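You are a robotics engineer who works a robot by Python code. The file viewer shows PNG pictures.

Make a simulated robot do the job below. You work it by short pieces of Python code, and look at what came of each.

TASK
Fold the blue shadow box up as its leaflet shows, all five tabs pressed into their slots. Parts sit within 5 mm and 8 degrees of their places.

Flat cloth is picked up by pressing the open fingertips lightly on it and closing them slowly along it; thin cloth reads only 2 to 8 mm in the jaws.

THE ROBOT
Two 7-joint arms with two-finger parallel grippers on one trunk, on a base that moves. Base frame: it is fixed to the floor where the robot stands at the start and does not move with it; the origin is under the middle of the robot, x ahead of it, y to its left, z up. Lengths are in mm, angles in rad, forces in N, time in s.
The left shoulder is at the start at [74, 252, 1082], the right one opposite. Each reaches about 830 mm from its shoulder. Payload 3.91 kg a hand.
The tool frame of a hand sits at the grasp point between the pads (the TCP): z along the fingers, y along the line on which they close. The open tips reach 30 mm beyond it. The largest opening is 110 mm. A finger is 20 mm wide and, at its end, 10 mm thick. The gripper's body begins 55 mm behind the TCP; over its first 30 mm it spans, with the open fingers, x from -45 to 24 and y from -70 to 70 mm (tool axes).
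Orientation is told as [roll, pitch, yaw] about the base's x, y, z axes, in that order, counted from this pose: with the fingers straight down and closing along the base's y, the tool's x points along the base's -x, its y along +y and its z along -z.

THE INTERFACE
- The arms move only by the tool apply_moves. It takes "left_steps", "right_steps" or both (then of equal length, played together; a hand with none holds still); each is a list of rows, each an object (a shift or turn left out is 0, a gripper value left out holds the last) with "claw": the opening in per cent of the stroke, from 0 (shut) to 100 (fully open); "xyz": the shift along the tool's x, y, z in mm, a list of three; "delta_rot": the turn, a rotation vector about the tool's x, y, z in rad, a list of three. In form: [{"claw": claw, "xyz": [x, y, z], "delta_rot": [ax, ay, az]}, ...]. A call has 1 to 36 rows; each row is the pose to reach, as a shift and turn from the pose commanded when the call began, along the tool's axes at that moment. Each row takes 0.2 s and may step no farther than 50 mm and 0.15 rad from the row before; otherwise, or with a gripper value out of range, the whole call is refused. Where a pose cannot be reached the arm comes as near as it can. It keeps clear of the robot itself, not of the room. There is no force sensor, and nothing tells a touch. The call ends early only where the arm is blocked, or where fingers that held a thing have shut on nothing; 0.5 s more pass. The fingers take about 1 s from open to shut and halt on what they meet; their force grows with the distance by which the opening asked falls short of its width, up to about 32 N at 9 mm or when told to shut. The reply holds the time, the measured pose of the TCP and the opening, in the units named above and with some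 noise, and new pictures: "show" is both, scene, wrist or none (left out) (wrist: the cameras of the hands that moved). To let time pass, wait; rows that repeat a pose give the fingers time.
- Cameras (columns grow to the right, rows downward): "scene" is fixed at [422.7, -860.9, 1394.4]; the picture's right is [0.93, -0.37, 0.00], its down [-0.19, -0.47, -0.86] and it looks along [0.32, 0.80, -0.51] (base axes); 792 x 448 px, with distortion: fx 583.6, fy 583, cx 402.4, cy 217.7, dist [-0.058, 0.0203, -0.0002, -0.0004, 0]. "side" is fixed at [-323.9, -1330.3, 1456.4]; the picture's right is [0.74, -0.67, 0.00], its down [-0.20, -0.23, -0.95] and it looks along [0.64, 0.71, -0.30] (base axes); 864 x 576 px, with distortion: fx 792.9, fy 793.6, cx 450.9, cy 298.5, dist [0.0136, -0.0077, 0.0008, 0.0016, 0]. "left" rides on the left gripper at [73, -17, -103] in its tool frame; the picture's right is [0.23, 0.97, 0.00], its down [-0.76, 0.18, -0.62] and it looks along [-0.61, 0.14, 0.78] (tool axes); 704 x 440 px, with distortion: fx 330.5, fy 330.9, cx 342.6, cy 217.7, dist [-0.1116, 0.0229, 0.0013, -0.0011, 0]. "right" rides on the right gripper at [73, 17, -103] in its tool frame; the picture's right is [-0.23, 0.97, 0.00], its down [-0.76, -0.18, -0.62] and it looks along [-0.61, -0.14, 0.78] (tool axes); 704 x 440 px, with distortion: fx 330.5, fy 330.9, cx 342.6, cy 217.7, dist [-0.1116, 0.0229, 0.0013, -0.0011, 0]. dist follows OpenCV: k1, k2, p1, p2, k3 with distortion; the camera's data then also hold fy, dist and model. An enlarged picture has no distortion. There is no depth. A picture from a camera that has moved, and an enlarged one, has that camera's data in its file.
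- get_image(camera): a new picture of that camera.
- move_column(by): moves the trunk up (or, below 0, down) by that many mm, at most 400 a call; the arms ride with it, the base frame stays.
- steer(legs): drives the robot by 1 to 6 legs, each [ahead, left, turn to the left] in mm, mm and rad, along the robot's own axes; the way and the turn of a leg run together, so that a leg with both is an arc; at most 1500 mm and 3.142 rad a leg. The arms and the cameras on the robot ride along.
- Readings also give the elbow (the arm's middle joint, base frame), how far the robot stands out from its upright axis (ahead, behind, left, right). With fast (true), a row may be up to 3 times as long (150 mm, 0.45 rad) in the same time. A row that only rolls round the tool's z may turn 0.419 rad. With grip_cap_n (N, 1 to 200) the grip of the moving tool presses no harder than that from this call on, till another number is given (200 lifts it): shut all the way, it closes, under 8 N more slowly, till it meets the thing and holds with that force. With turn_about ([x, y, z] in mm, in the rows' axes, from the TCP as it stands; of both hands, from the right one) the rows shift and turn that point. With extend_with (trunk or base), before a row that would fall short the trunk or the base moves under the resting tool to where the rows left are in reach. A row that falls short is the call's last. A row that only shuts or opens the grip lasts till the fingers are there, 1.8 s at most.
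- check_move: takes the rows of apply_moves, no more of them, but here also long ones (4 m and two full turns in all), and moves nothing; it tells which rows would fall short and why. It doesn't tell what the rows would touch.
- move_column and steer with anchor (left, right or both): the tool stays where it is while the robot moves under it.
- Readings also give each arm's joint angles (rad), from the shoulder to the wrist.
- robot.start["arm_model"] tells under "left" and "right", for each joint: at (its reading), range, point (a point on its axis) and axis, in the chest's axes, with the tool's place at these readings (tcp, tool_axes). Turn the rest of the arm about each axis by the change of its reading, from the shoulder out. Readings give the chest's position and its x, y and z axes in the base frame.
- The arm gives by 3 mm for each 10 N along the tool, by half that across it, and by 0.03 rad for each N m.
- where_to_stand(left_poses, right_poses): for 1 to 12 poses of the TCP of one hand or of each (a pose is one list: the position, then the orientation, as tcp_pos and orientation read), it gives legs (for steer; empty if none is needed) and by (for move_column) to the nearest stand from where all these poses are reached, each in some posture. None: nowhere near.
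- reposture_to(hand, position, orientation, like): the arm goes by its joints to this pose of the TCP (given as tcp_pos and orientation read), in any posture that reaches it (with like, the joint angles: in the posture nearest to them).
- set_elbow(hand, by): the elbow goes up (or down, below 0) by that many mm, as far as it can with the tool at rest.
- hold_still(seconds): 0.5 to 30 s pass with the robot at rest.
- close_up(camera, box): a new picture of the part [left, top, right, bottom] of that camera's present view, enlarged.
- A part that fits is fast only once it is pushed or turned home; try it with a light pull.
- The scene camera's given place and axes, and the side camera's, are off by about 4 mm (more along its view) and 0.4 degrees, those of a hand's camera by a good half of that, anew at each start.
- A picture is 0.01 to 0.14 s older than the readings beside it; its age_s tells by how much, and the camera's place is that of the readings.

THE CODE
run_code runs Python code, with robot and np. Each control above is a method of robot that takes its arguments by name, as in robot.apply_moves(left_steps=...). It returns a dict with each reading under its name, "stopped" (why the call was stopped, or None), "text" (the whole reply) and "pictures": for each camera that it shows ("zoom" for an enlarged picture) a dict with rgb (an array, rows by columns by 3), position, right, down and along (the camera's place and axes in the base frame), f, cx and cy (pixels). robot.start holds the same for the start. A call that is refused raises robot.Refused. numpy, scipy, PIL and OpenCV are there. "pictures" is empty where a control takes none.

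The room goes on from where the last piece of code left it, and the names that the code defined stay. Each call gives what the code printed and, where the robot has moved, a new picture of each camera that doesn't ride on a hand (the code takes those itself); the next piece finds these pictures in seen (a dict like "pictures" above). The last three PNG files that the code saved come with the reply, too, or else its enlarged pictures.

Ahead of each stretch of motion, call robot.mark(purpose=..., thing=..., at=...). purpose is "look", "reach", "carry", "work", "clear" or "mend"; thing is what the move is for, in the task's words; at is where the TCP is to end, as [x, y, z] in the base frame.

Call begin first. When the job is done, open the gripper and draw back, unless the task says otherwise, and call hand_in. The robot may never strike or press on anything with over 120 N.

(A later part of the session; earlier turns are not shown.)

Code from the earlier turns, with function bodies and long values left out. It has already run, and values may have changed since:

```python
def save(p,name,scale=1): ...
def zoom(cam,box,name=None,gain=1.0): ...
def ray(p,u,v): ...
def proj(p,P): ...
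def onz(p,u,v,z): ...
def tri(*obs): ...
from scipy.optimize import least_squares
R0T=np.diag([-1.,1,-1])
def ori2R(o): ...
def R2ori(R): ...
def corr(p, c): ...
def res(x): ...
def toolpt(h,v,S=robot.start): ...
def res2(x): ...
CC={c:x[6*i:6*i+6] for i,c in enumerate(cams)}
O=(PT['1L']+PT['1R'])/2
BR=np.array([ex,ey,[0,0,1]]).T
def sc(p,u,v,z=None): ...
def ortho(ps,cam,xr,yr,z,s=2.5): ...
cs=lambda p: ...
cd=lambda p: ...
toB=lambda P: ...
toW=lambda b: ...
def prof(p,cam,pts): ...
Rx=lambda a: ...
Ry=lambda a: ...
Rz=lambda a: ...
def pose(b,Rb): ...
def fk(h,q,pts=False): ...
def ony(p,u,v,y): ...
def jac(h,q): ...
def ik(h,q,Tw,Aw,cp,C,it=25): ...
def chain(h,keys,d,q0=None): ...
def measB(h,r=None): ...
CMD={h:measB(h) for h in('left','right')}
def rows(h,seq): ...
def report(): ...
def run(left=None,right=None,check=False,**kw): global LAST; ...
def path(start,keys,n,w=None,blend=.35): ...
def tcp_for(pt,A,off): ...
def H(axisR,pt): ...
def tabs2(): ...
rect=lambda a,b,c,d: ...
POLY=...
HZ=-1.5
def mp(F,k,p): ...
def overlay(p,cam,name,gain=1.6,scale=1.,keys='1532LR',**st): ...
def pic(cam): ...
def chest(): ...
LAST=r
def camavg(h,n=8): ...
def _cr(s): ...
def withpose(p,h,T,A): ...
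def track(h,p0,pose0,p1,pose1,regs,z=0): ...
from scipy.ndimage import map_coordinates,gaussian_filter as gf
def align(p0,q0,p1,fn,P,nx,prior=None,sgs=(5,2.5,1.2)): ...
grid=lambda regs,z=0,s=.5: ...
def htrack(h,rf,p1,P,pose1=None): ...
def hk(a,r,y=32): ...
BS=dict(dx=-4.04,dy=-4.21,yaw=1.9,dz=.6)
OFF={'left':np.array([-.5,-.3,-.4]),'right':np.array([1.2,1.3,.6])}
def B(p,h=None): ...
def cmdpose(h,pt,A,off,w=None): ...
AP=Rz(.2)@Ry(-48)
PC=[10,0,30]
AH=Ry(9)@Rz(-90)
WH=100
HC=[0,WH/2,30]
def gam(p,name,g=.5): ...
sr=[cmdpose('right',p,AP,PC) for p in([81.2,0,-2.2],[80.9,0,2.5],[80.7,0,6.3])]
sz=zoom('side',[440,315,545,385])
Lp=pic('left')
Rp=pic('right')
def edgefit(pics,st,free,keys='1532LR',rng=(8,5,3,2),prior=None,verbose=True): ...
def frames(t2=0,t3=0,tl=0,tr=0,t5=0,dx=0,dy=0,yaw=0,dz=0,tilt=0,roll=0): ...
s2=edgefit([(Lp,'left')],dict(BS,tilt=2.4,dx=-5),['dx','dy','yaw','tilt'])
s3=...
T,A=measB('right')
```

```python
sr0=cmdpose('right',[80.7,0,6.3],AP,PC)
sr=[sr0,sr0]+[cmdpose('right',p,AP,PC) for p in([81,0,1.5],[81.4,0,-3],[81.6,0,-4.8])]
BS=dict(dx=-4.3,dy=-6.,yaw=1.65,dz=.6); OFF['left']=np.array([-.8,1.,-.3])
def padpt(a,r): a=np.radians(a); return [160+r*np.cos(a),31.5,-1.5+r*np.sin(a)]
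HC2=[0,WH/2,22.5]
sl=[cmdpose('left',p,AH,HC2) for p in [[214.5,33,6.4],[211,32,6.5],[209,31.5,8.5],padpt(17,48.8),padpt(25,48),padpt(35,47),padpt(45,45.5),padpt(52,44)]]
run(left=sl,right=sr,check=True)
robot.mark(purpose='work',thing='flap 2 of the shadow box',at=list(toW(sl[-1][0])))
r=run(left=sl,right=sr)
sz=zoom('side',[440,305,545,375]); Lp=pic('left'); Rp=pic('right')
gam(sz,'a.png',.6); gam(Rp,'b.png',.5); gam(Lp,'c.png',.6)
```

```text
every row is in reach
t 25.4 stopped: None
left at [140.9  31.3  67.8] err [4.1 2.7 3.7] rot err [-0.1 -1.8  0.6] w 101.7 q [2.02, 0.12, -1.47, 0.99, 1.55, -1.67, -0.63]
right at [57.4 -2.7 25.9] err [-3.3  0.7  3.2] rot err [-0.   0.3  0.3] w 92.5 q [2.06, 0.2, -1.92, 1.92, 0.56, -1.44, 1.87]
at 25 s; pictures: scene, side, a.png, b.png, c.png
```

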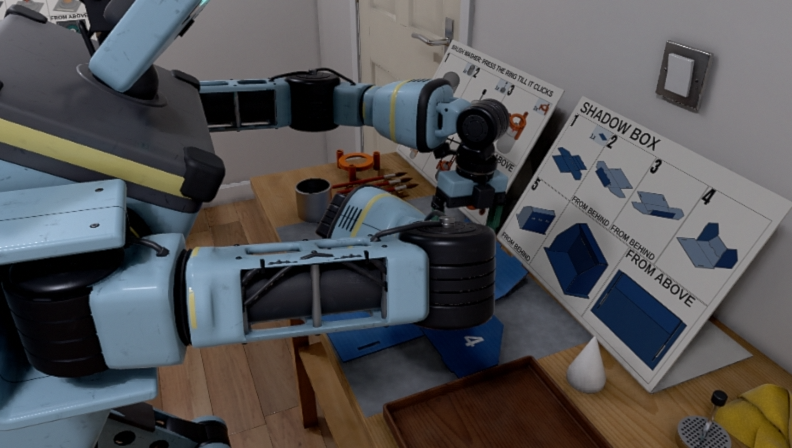

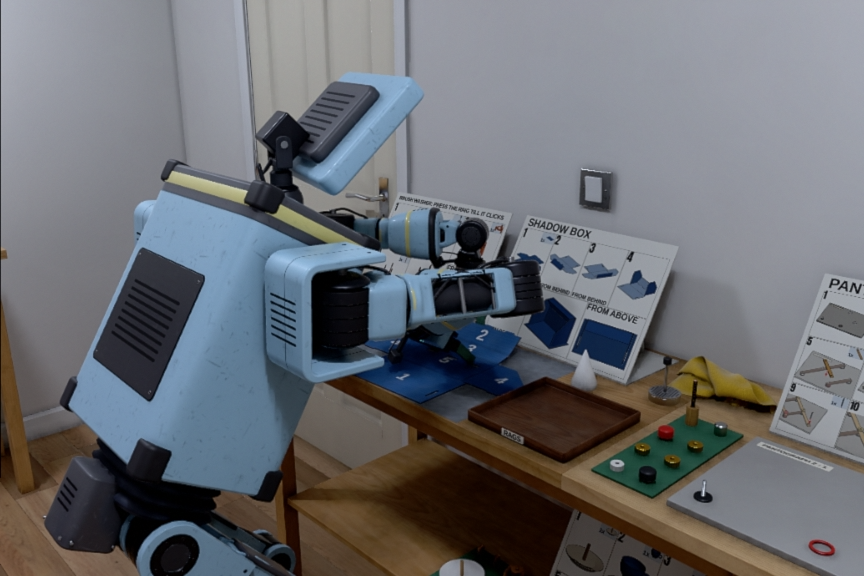

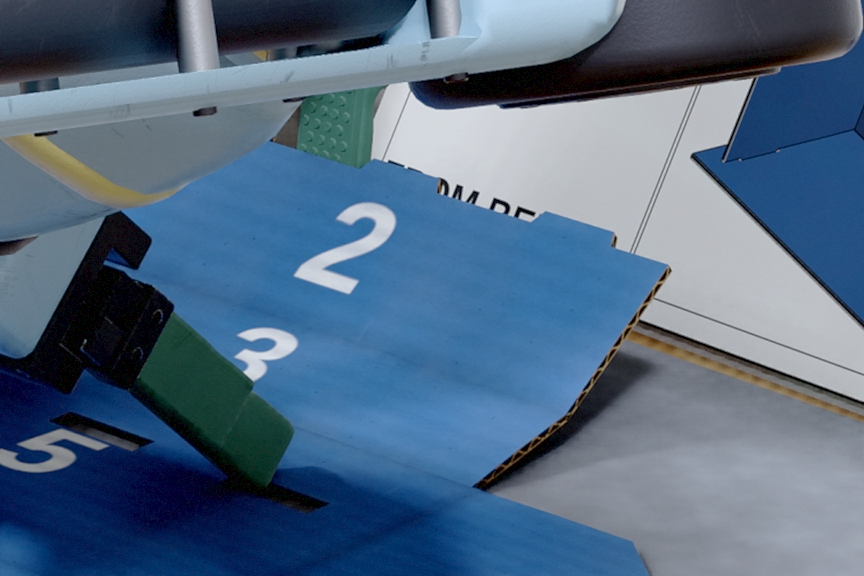

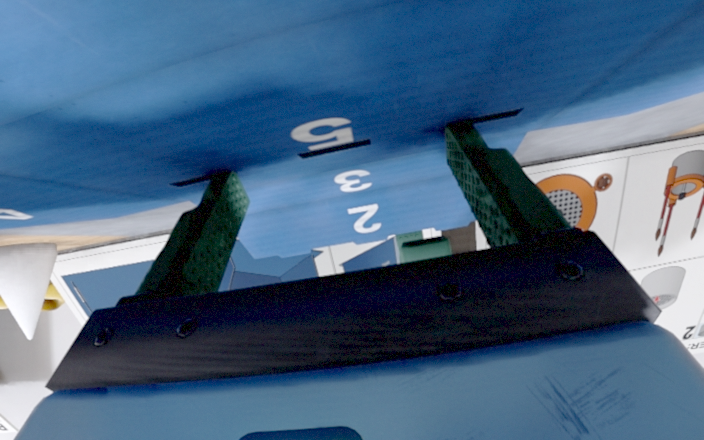

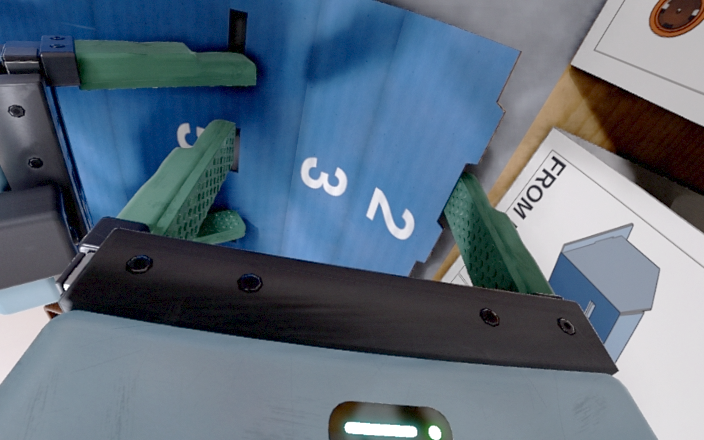

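```python
def look(st,free,sidebox=[440,305,545,375],scbox=[320,235,552,385],use='LRsc',names=True,**kw):
    global sz,Lp,Rp,cz
    sz=zoom('side',sidebox); Lp=pic('left'); Rp=pic('right'); cz=zoom('scene',scbox)
    pics=[pc for k,pc in zip('LRsc',[(Lp,'left'),(Rp,'right'),(sz,'side'),(cz,'scene')]) if k in use]
    s=edgefit(pics,st,free,**kw) if free else st
    if names:
        overlay(sz,'side','a.png',1.9,**s); overlay(Lp,'left','b.png',1.6,1.4,**s); overlay(Rp,'right','c.png',2.2,1.4,**s)
    return s
s=look(dict(BS,dx=-9,t2=25,t3=15),['dx','dy','yaw','t2','t3','t5'],rng=(16,10,6,3,2))
F=frames(**s); print('edge',mp(F,'2',[212.3,31,-3]),'h2',mp(F,'2',[160,31,-1.5]),'h3',mp(F,'5',[120,31,-1.5]))
T,A=measB('left'); print('pad tip',T+A@R0T@np.array([0,101.7/2,30]))
T,A=measB('right'); print('pin corner',T+A@R0T@np.array(PC),'slot',mp(F,'5',[81.4,0,0]))
```

```text
{'dx': -11.4, 'dy': -6.33, 'yaw': 2.41, 'dz': 0.6, 't2': 31.31, 't3': 9.36, 't5': -0.0} [99, 216, 175, 303] med 0.20
edge [187.2  33.1  38.6] h2 [146.6  31.3   5.6] h3 [107.2  29.7  -0.9]
pad tip [187.6  33.   31.7]
pin corner [72.9 -2.  -1.7] slot [69.9 -2.9  0.6]
at 26 s; pictures: a.png, b.png, c.png
```

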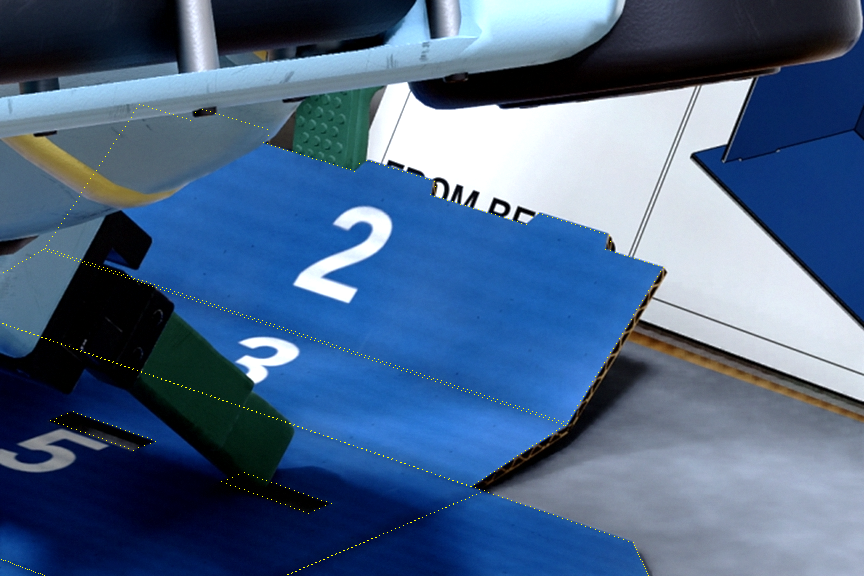

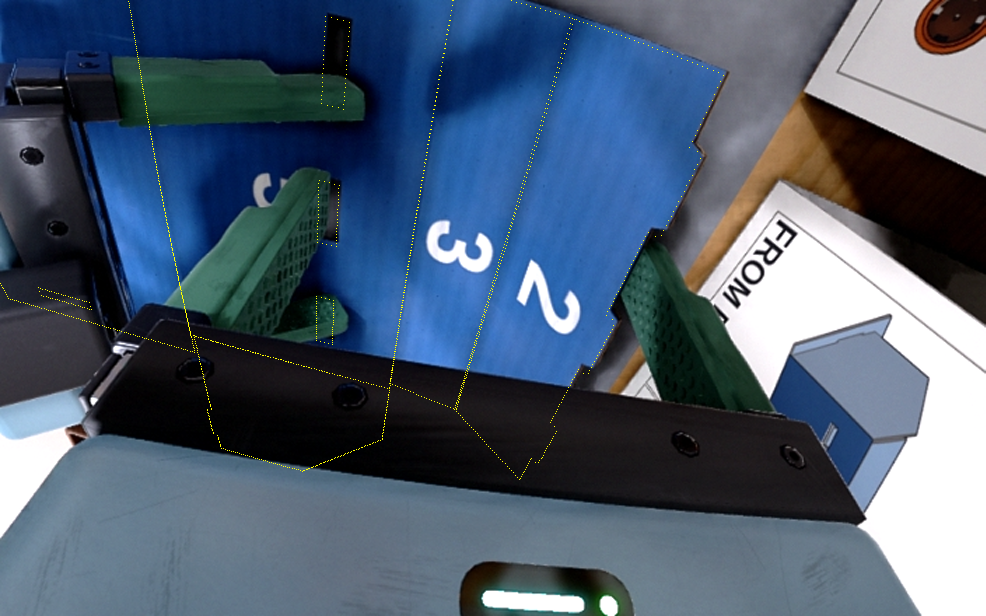

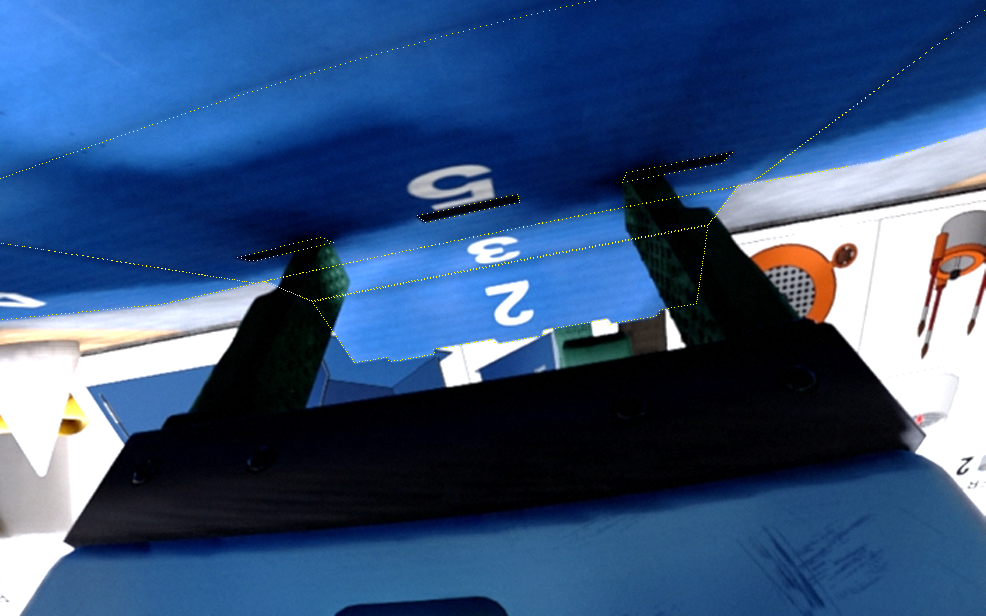

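```python
BS=dict(dx=-9.,dy=-6.3,yaw=2.2,dz=.6)
def edgept(t2,t3,r=52.3,y=31.5,z=-3): return mp(frames(t2=t2,t3=t3),'2',[160+r,y,z])
sl=[]
for t2,t3,d,b in [(37,9,(7.3,4.6),8),(45,9,(6.3,4.3),6),(54,9,(5.3,4),3.5),(62,9,(4.6,3.8),1.5),(66,9,(4.4,3.7),1)]:
    sl.append(cmdpose('left',edgept(t2,t3)-[d[0],0,d[1]],Ry(b)@Rz(-90),HC2))
print(CMD['left'][0],[x[0] for x in sl])
sr=[(CMD['right'][0]+[0,0,-dz],CMD['right'][1],None) for dz in(1,2)]
run(left=sl,right=sr,check=True)
robot.mark(purpose='work',thing='flap 2 of the shadow box',at=list(toW(sl[-1][0])))
r=run(left=sl,right=sr)
s=look(dict(BS,dx=-11,t2=66,t3=9),['dx','dy','yaw','t2','t3','t5'],rng=(16,10,6,3,2))
def contact(s):
    F=frames(**s); print('edge',mp(F,'2',[212.3,31,-3]),'h2',mp(F,'2',[160,31,-1.5]),'h3',mp(F,'5',[120,31,-1.5]))
    T,A=measB('left'); print('pad tip',T+A@R0T@np.array([0,LAST['left_grip_width']/2,30]))
    T,A=measB('right'); print('pin corner',T+A@R0T@np.array(PC),'slot',mp(F,'5',[81.4,0,0]))
contact(s)
```

```text
[136.8  28.6  64.1] [array([133.7,  29.7,  66.9]), array([128.3,  29.5,  70.4]), array([121.2,  29.2,  73.1]), array([114.5,  28.9,  74.6]), array([111. ,  28.8,  75.5])]
every row is in reach
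t 27.5 stopped: None
left at [109.9  30.2  76.5] err [-1.   1.4  1. ] rot err [ 0.  -0.4  0.2] w 99.9 q [2.04, 0.23, -1.5, 1.3, 1.5, -1.61, -0.43]
right at [57.9 -2.4 25.8] err [-2.8  1.   5.1] rot err [-0.   0.1  0.3] w 92.4 q [2.06, 0.2, -1.92, 1.91, 0.56, -1.44, 1.87]
{'dx': -11.1, 'dy': -6.43, 'yaw': 2.37, 'dz': 0.6, 't2': 67.71, 't3': 9.48, 't5': 0.19} [130, 217, 163, 283] med 0.19
edge [159.8  31.7  56.9] h2 [146.9  31.1   6.2] h3 [107.5  29.5  -0.5]
pad tip [159.6  32.3  46. ]
pin corner [73.5 -1.8 -1.8] slot [70.2 -3.1  0.9]
at 28 s; pictures: scene, side, a.png, b.png, c.png
```

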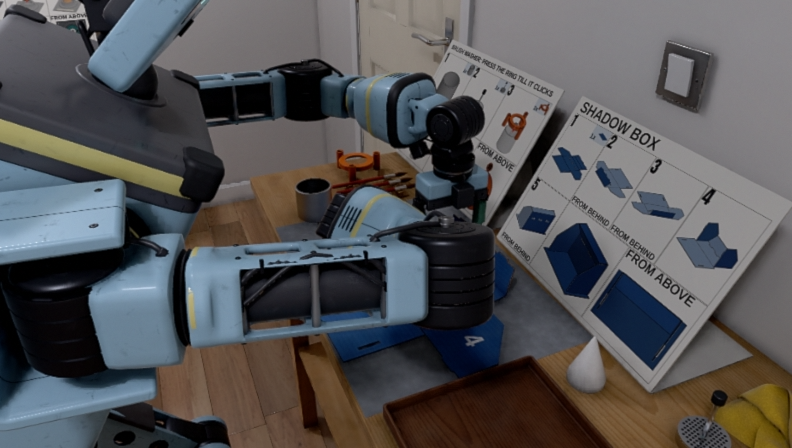

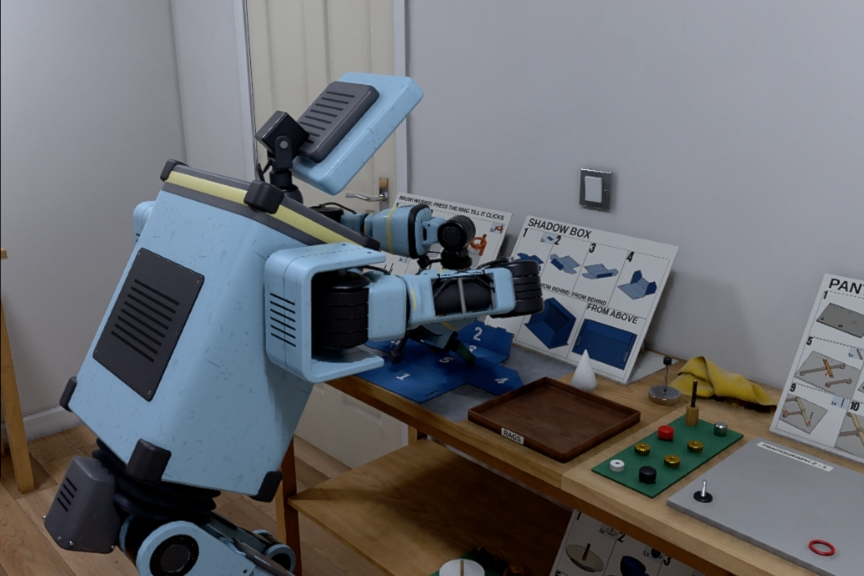

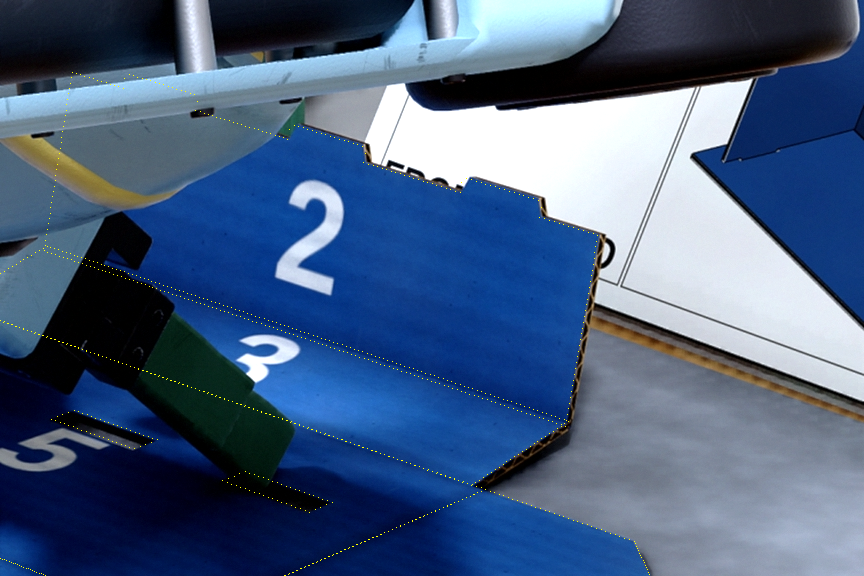

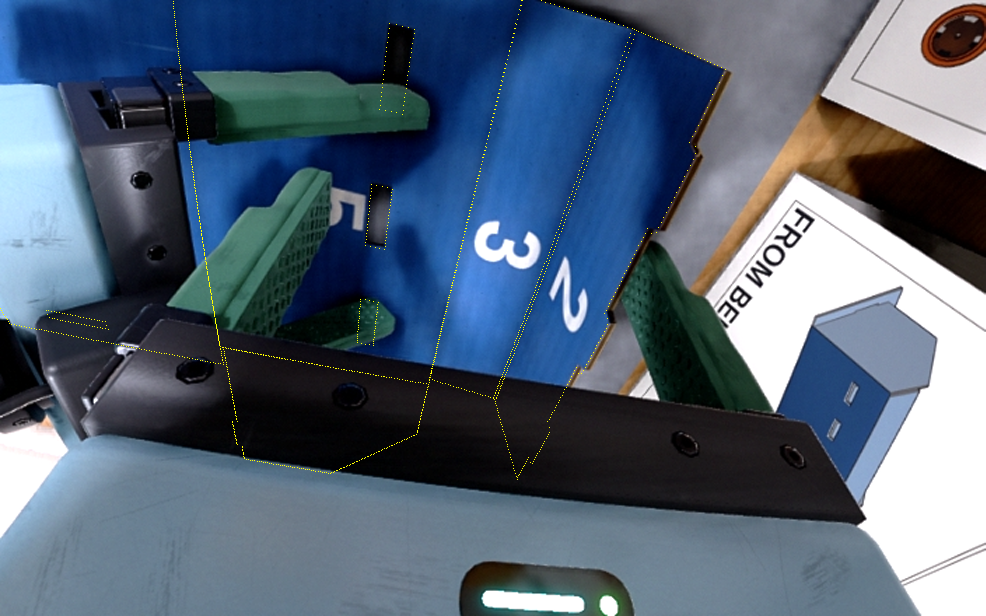

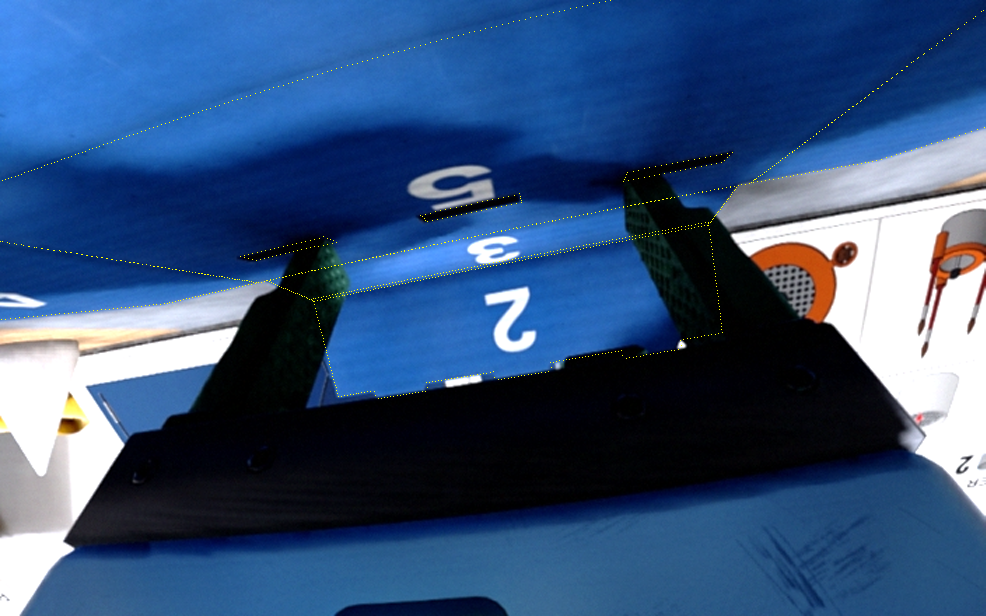

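```python
BS=dict(dx=-11.1,dy=-6.4,yaw=2.37,dz=.6); OFF['left']=np.array([-1.2,1.2,-.2])
def padrow(pt,b,w): return cmdpose('left',pt,Ry(b)@Rz(-90),[0,w/2,30],w)
T,A=CMD['left']; p0=(np.linalg.inv(frames(**BS)['1'])@np.r_[T+OFF['left']+A@R0T@np.array([0,50,30.]),1])[:3]; print(p0,edgept(67.7,9.5,41.5))
sl=[padrow(p0+[dx,0,.5],b,w) for dx,b,w in[(1,3,84),(1.5,6,60),(1,9,36),(0,10,20)]]
sl+=[padrow(edgept(t2,t3,41.5,z=-2.3),10,20) for t2,t3 in[(69,9.5),(76,13),(86,21),(98,29),(110,34),(122,35),(132,35),(137,35)]]
print([x[0] for x in sl])
run(left=sl,check=True)
robot.mark(purpose='work',thing='flap 2 of the shadow box',at=list(toW(sl[-1][0])))
r=run(left=sl)
s=look(dict(BS,t2=137,t3=33),['dx','dy','yaw','t2','t3','t5'],rng=(16,10,6,3,2)); contact(s)
```

```text
[171.8  31.2  43.8] [170.1  31.5  45.2]
[array([121.1,  29.1,  77.2]), array([135.2,  29.7,  78.1]), array([148.4,  30.2,  77.5]), array([155.8,  30.5,  76.4]), array([152.5,  30.6,  77.7]), array([144.5,  30.3,  81.1]), array([130. ,  29.7,  84.8]), array([114.7,  29.1,  83.6]), array([104.1,  28.6,  78. ]), array([98.9, 28.4, 70.5]), array([96.6, 28.3, 63.6]), array([95.8, 28.3, 60.1])]
every row is in reach
t 30.2 stopped: None
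left at [95.4 28.1 61.2] err [-0.5 -0.2  1.1] rot err [-0.1  0.1 -0.1] w 20.3 q [2.0, 0.2, -1.48, 1.22, 1.6, -1.67, -0.48]
right at [58.3 -3.1 24.1] err [-2.4  0.3  3.4] rot err [ 0.  -0.1  0.1] w 92.4 q [2.06, 0.2, -1.92, 1.91, 0.55, -1.44, 1.87]
{'dx': -9.19, 'dy': -5.63, 'yaw': 1.99, 'dz': 0.6, 't2': 146.87, 't3': 7.24, 't5': 0.81} [183, 154, 132, 296] med 0.21
edge [102.5  29.3  29.9] h2 [149.2  30.9   6.4] h3 [109.6  29.5   0.8]
pad tip [100.1  28.2  29.9]
pin corner [73.9 -2.5 -3.4] slot [72.1 -2.8  1.8]
at 30 s; pictures: scene, side, a.png, b.png, c.png
```

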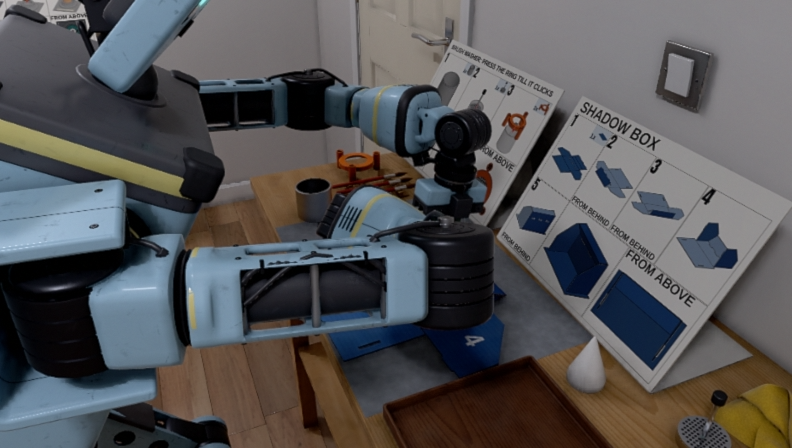

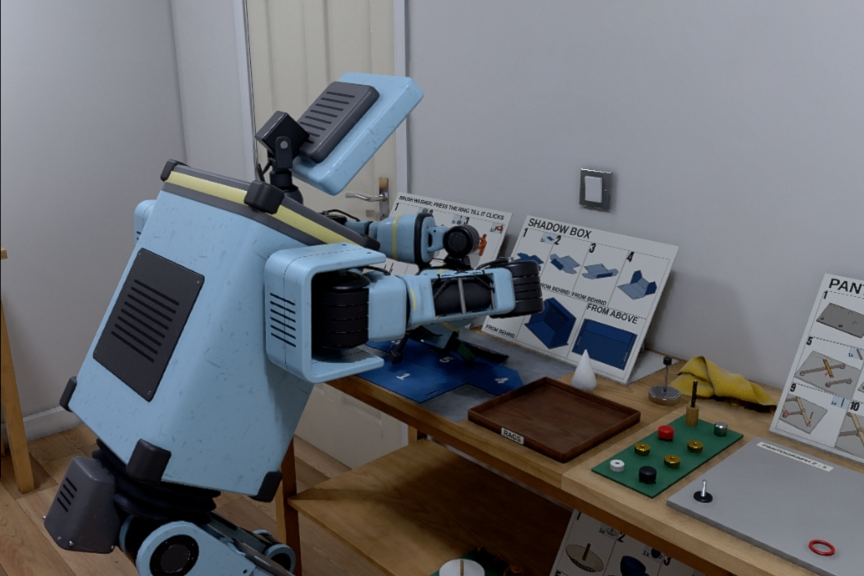

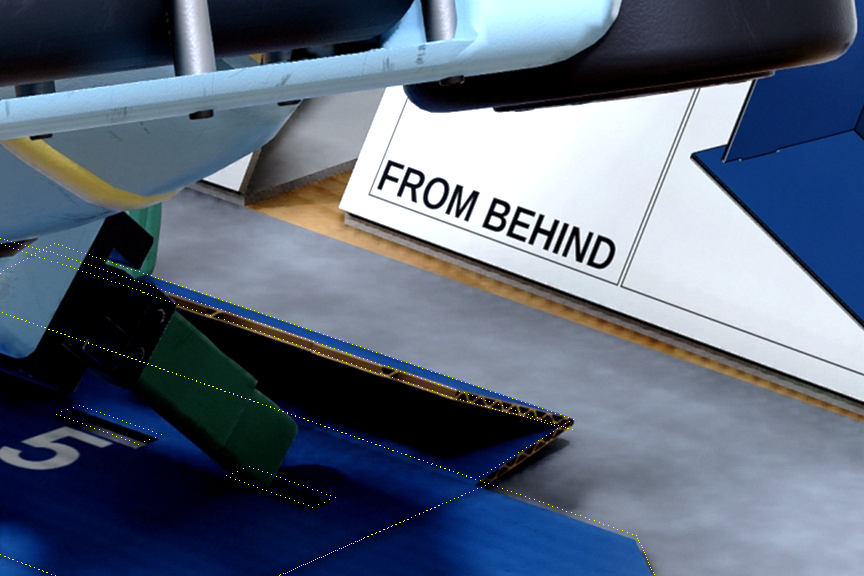

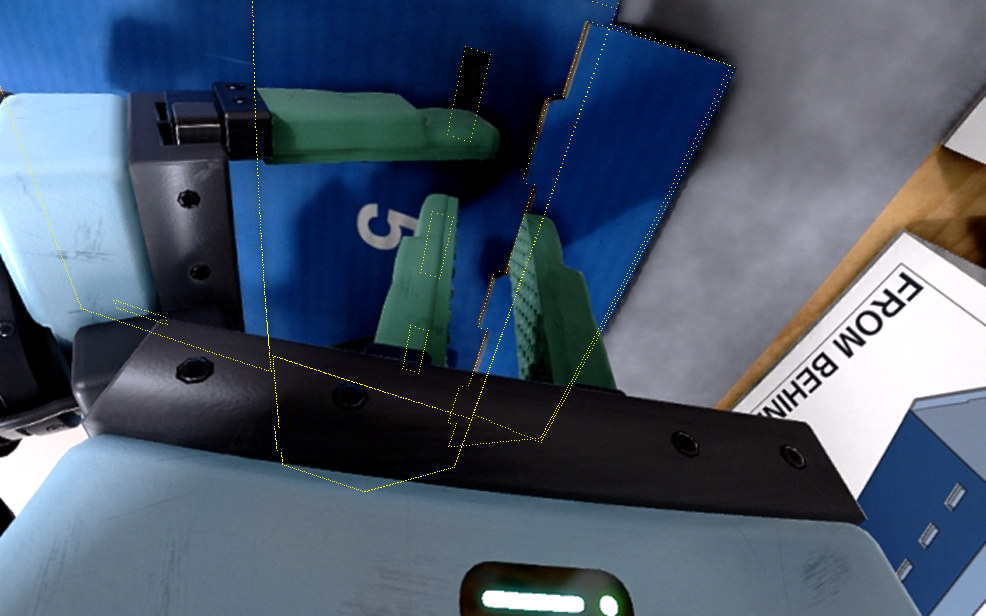

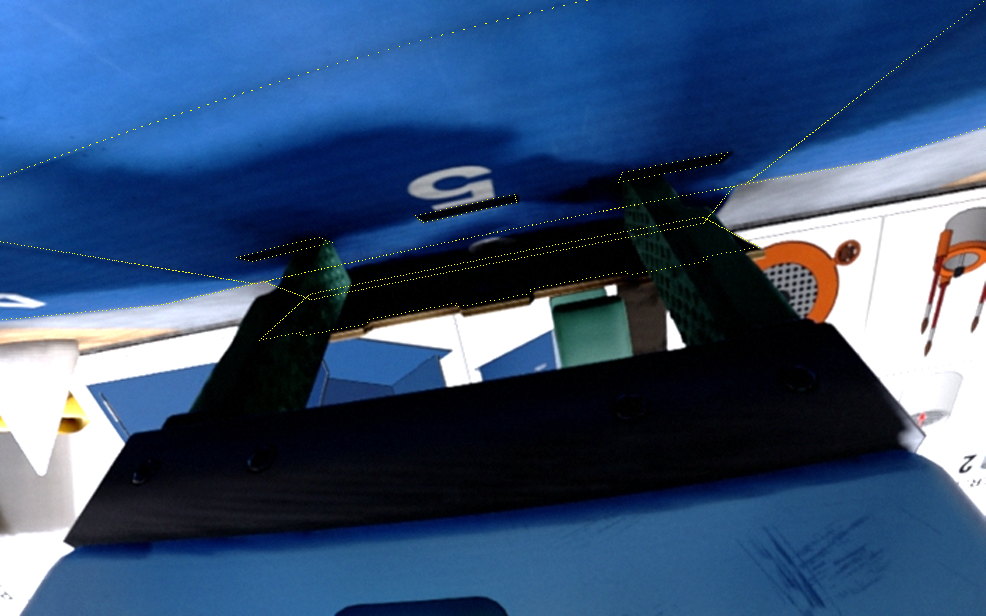

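```python
BS=dict(dx=-9.8,dy=-5.8,yaw=2.1,dz=.6)
sl=[padrow(p,10,20) for p in([115,31.5,36],[125,31.5,49],[140,31.5,57],[155,31.5,58])]
robot.mark(purpose='reach',thing='back of panel 3',at=list(toW(sl[-1][0])))
r=run(left=sl)
s=look(dict(BS,t2=135,t3=5),['dx','dy','yaw','t2','t3'],rng=(20,14,10,6,3,2)); contact(s)
```

```text
t 32.0 stopped: None
left at [140.8  30.7  90.1] err [ 0.3  0.7 -0. ] rot err [-0.1  0.1  0.1] w 20.3 q [2.06, 0.09, -1.46, 0.92, 1.6, -1.73, -0.66]
right at [59.6 -1.7 26.2] err [-1.1  1.6  5.5] rot err [ 0.  -0.3 -0.1] w 92.4 q [2.06, 0.2, -1.92, 1.91, 0.55, -1.44, 1.87]
{'dx': -9.06, 'dy': -5.28, 'yaw': 2.17, 'dz': 0.6, 't2': 124.68, 't3': 7.37} [97, 166, 115, 252] med 0.19
edge [115.4  30.5  44.1] h2 [149.3  31.7   4.2] h3 [109.7  30.2  -0.9]
pad tip [145.5  30.8  58.8]
pin corner [75.4 -1.2 -1.2] slot [72.3 -2.2  0.6]
at 32 s; pictures: scene, side, a.png, b.png, c.png
```

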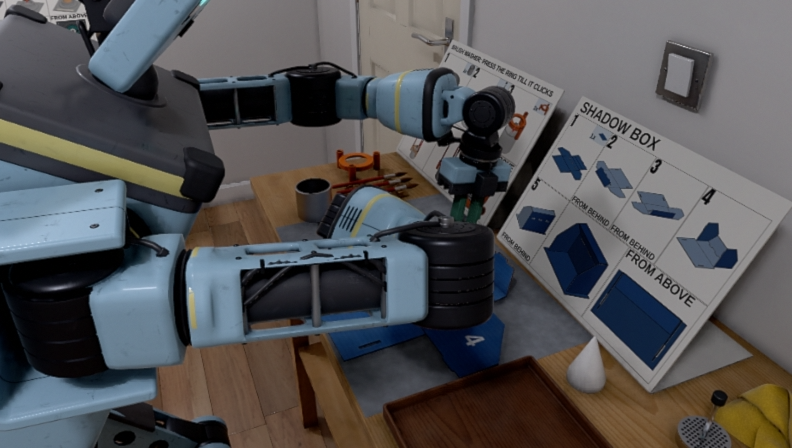

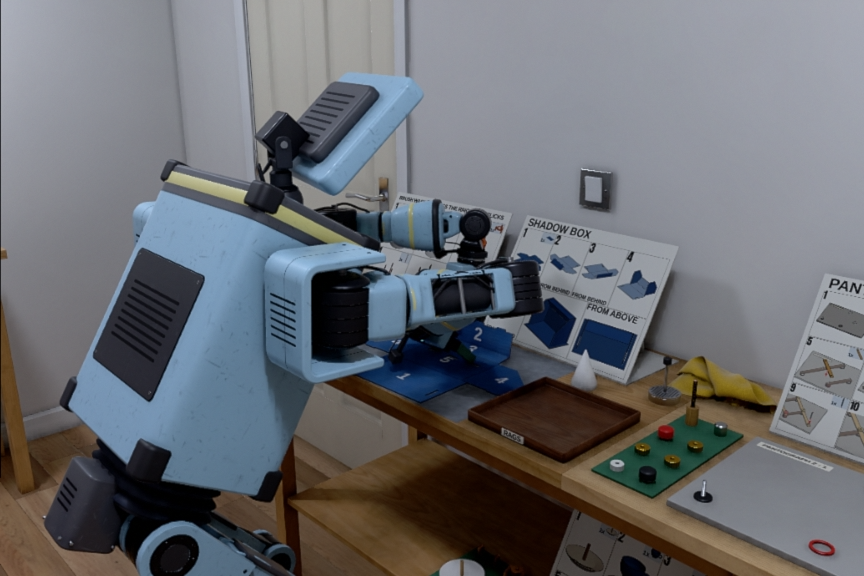

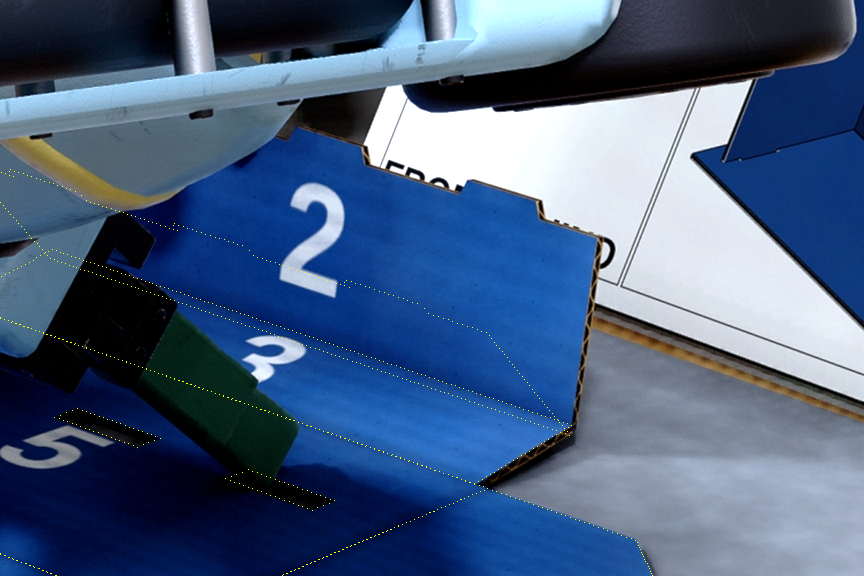

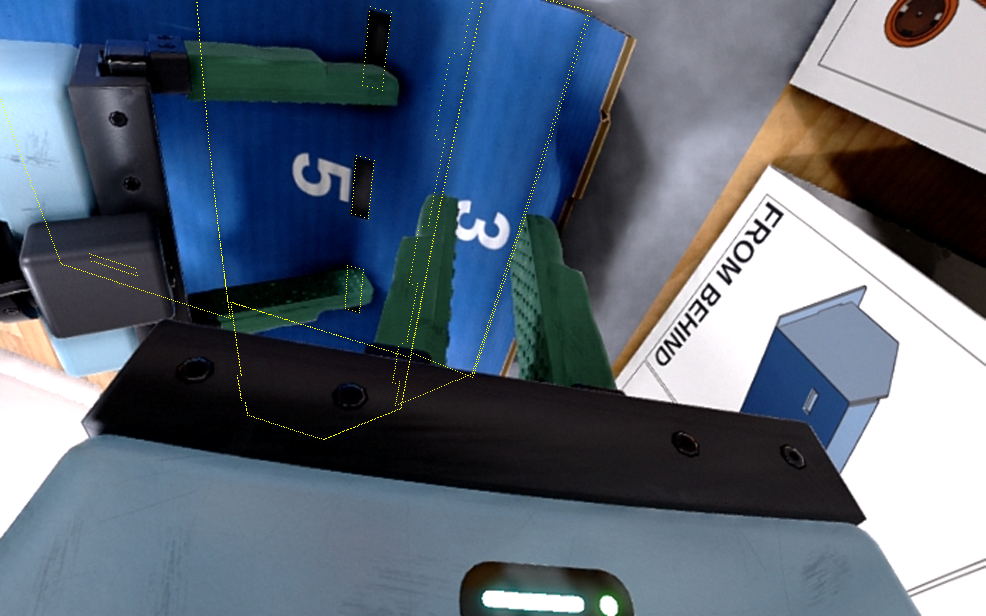

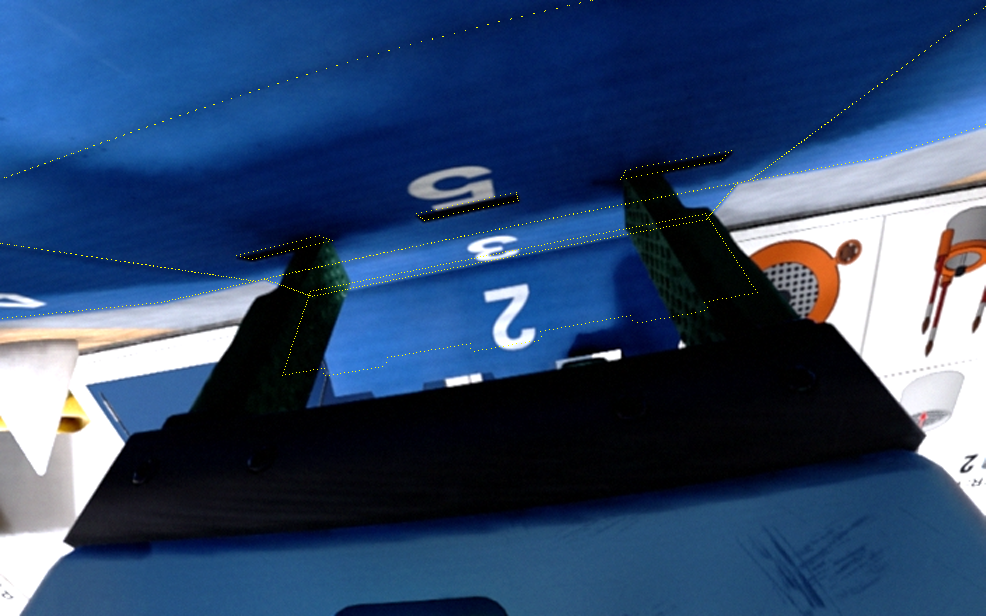

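```python
s=look(dict(BS,t2=74,t3=7),['dx','dy','yaw','t2','t3'],names=False); contact(s)
gam(zoom('right',[380,225,480,285]),'a.png',.5); gam(zoom('left',[330,60,480,220]),'b.png',.6)
```

```text
{'dx': -8.74, 'dy': -5.5, 'yaw': 1.97, 'dz': 0.6, 't2': 71.09, 't3': 9.23} [131, 211, 164, 295] med 0.28
edge [159.8  31.3  56.8] h2 [149.6  31.    5.5] h3 [110.1  29.6  -0.9]
pad tip [145.5  30.8  58.8]
pin corner [75.4 -1.2 -1.2] slot [72.6 -2.7  0.6]
at 32 s; pictures: a.png, b.png
```

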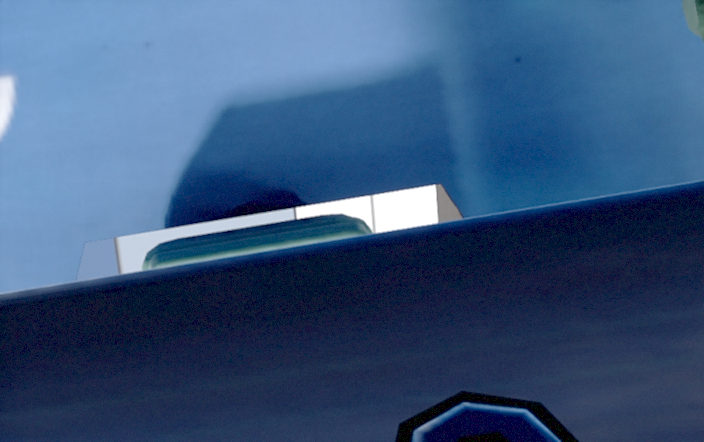

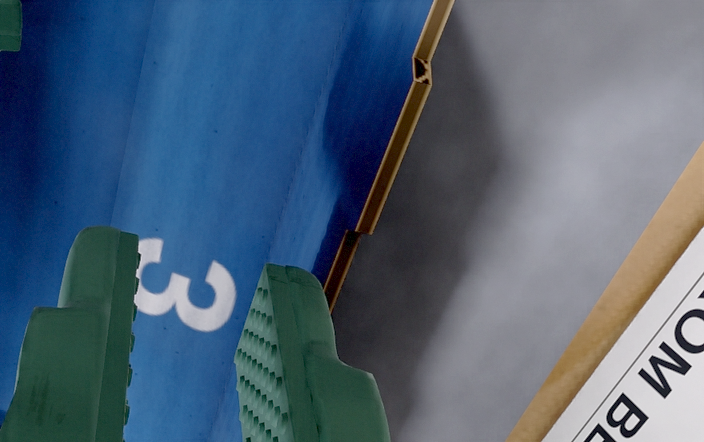

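```python
BS=dict(dx=-9.,dy=-5.4,yaw=2.05,dz=.6); OFF['left']=np.array([-.2,.4,-.1])
def pinchrow(t2,t3,r,w,b=None,y=31.5):
    b=90-t2-t3 if b is None else b
    return cmdpose('left',edgept(t2,t3,r,y,-1.5),Ry(b)@Rz(-90),[0,0,30],w)
sl=[padrow([163,31.5,63],10,22),padrow([176,31.5,63],10,22),pinchrow(71,9.3,53,22),pinchrow(71,9.3,38,22),pinchrow(71,9.3,30,16),pinchrow(71,9.3,30,0)]
sl2=[pinchrow(t2,t3,30,0) for t2,t3 in[(70,13),(67,22),(63,32),(59,42),(56,48)]]
run(left=sl+sl2,check=True)
robot.mark(purpose='reach',thing='flap 2 of the shadow box',at=list(toW(sl[-1][0])))
r=run(left=sl,grip_cap_n=20)
if 0.3<LAST['left_grip_width']<4 and not LAST['stopped']:
    robot.mark(purpose='work',thing='panel 3 of the shadow box',at=list(toW(sl2[-1][0])))
    r=run(left=sl2); g=dict(t2=56,t3=46)
else: g=dict(t2=71,t3=9)
s=look(dict(BS,**g),['dx','dy','yaw','t2','t3'],rng=(16,10,6,3,2)); contact(s)
```

```text
every row is in reach
t 34.3 stopped: None
left at [159.5  31.9  65.1] err [-0.   0.1  0.3] rot err [-0.3 -0.3  0.2] w 1.9 q [2.02, 0.04, -1.46, 0.77, 1.56, -1.69, -0.76]
right at [59.7 -1.7 26.2] err [-1.   1.6  5.5] rot err [ 0.  -0.3 -0.1] w 92.1 q [2.06, 0.2, -1.92, 1.91, 0.55, -1.44, 1.88]
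t 35.6 stopped: None
left at [122.3  31.   85.2] err [ 0.   0.6 -2. ] rot err [ 0.  -0.7  0.1] w 2.2 q [2.09, 0.29, -1.57, 1.49, 1.3, -1.49, -0.29]
right at [59.9 -1.7 26.3] err [-0.8  1.6  5.6] rot err [-0.  -0.2 -0. ] w 92.1 q [2.06, 0.2, -1.92, 1.91, 0.55, -1.44, 1.87]
{'dx': -8.73, 'dy': -5.31, 'yaw': 2.28, 'dz': 0.6, 't2': 58.34, 't3': 46.38} [77, 166, 152, 276] med 0.19
edge [125.7  31.1  79. ] h2 [137.5  31.5  28.1] h3 [109.9  30.4  -0.9]
pad tip [130.9  31.4  56.4]
pin corner [75.6 -1.2 -1.2] slot [72.6 -2.1  0.6]
at 36 s; pictures: scene, side, a.png, b.png, c.png
```

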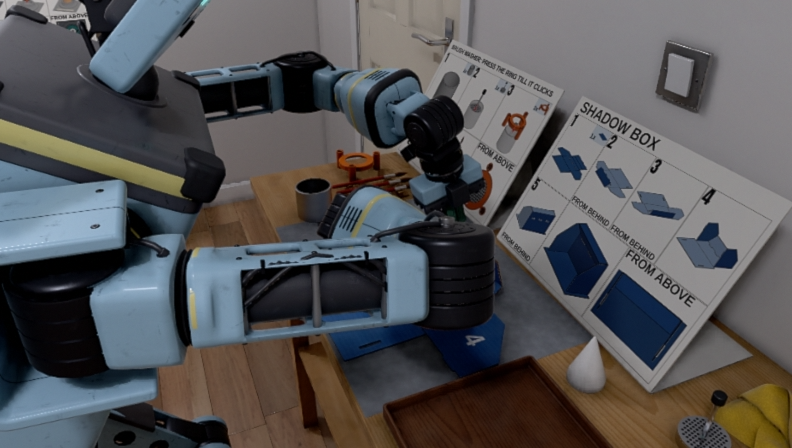

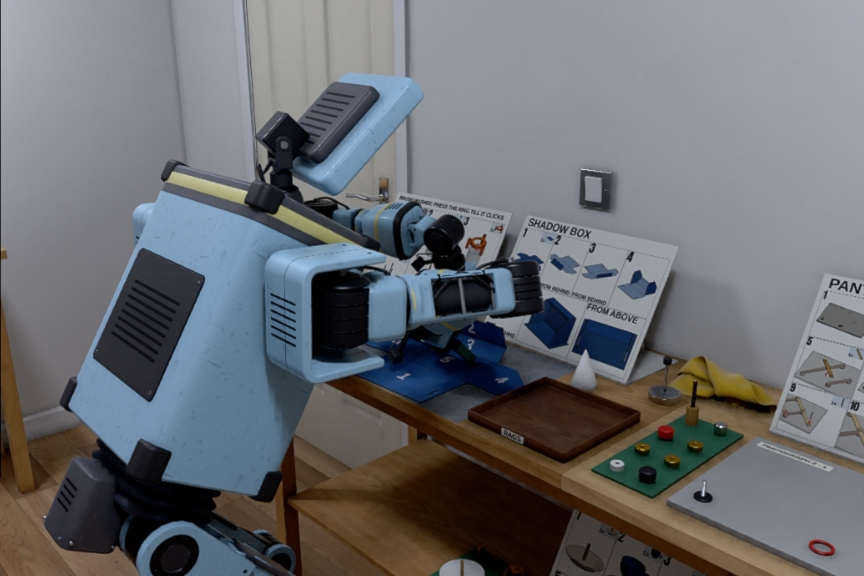

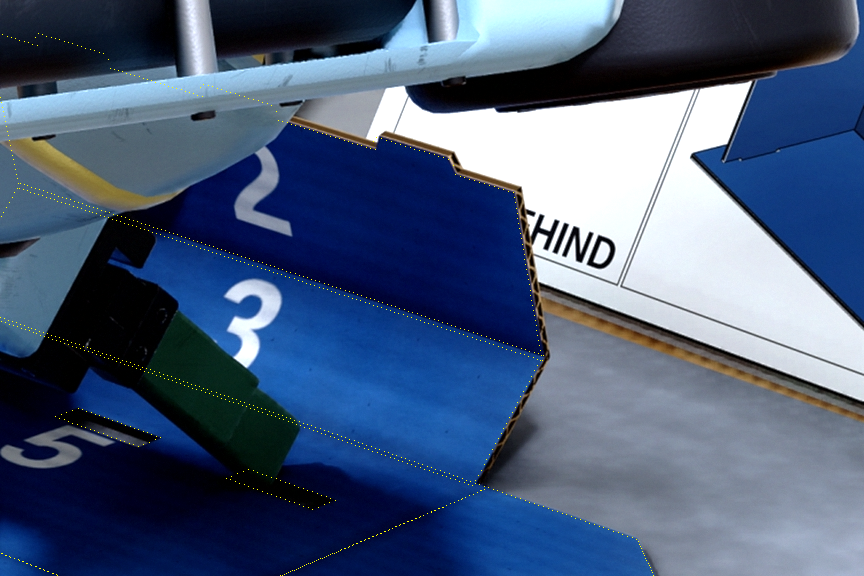

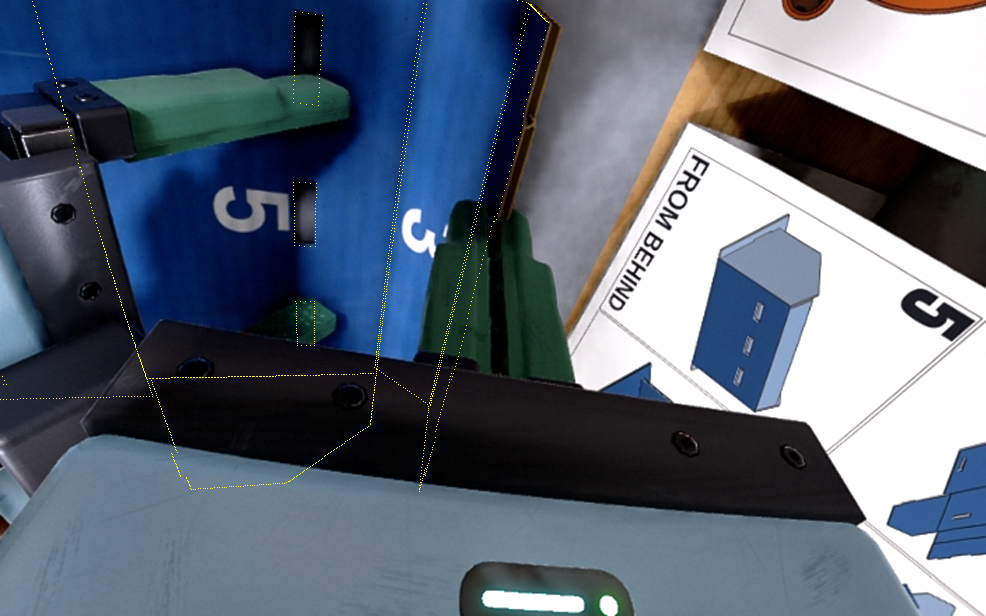

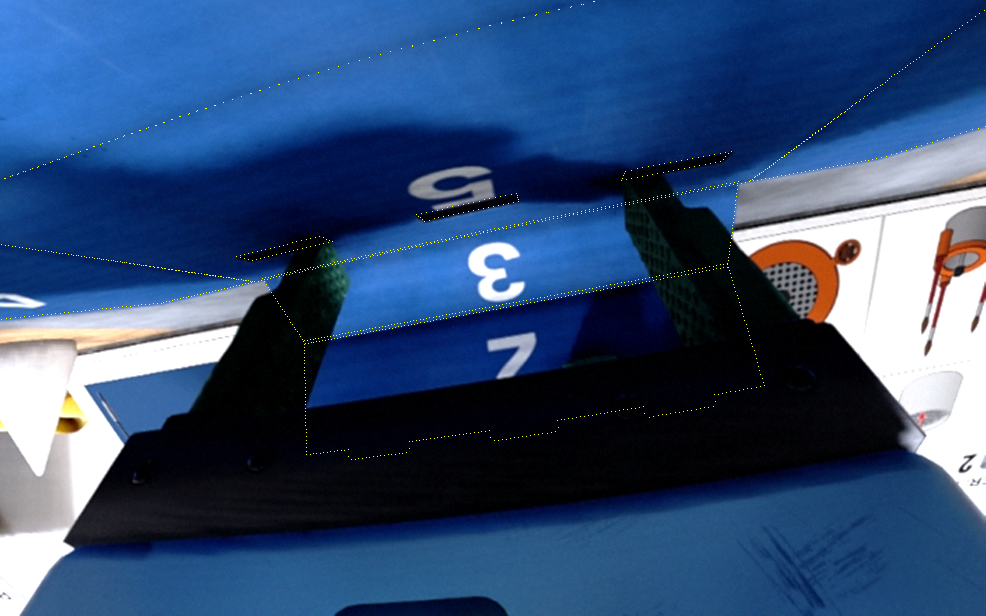

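```python
BS=dict(dx=-8.8,dy=-5.3,yaw=2.2,dz=.6); OFF['right']=np.array([0.,1.,.6])
def Arow(pt,b,w,y=None): return cmdpose('left',pt,Ry(b)@Rz(-90),[0,-w/2,30],w)   # near finger's pad tip at pt
sl=[pinchrow(57,47,30,20),pinchrow(57,47,33,40),pinchrow(57,47,45,45,-12),pinchrow(57,47,58,45,-7),Arow([122,31.5,88],0,45),Arow([137,31.5,89],6,45),Arow([147,31.5,88],10,45),Arow([150,31.5,87],11,45)]
sr=[cmdpose('right',p,AP,PC,w) for p,w in[([83.5,0,-3],102),([82.5,0,-.5],106),([81,0,3],106),([70,0,10],106),([52,0,10],106),([42,0,5],106),([40,0,-1.5],106),([40,0,-5.5],106)]]
run(left=sl,right=sr,check=True)
robot.mark(purpose='reach',thing='outer face of flap 2',at=list(toW(sl[-1][0])))
r=run(left=sl,right=sr)
s=look(dict(BS,t2=58,t3=45),['dx','dy','yaw','t2','t3'],rng=(16,10,6,3,2)); contact(s)
```

```text
every row is in reach
t 37.6 stopped: None
left at [166.3  34.1 112.5] err [-1.6  1.5 -0.4] rot err [-0.1  0.1  0.3] w 44.9 q [2.11, -0.02, -1.46, 0.63, 1.62, -1.78, -0.83]
right at [15.9 -4.6 27.2] err [0.3 0.8 5.2] rot err [ 0.1 -0.9 -0.2] w 106.4 q [2.05, 0.2, -1.92, 2.05, 0.52, -1.56, 1.96]
{'dx': -8.0, 'dy': -3.12, 'yaw': 2.11, 'dz': 0.6, 't2': 58.69, 't3': 42.39} [205, 143, 74, 237] med 0.32
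edge [131.7  33.   77.7] h2 [140.3  33.4  26.1] h3 [110.8  32.3  -0.9]
pad tip [182.6  34.8  78.7]
pin corner [32.  -3.9 -0.1] slot [73.3 -0.1  0.6]
at 38 s; pictures: scene, side, a.png, b.png, c.png
```

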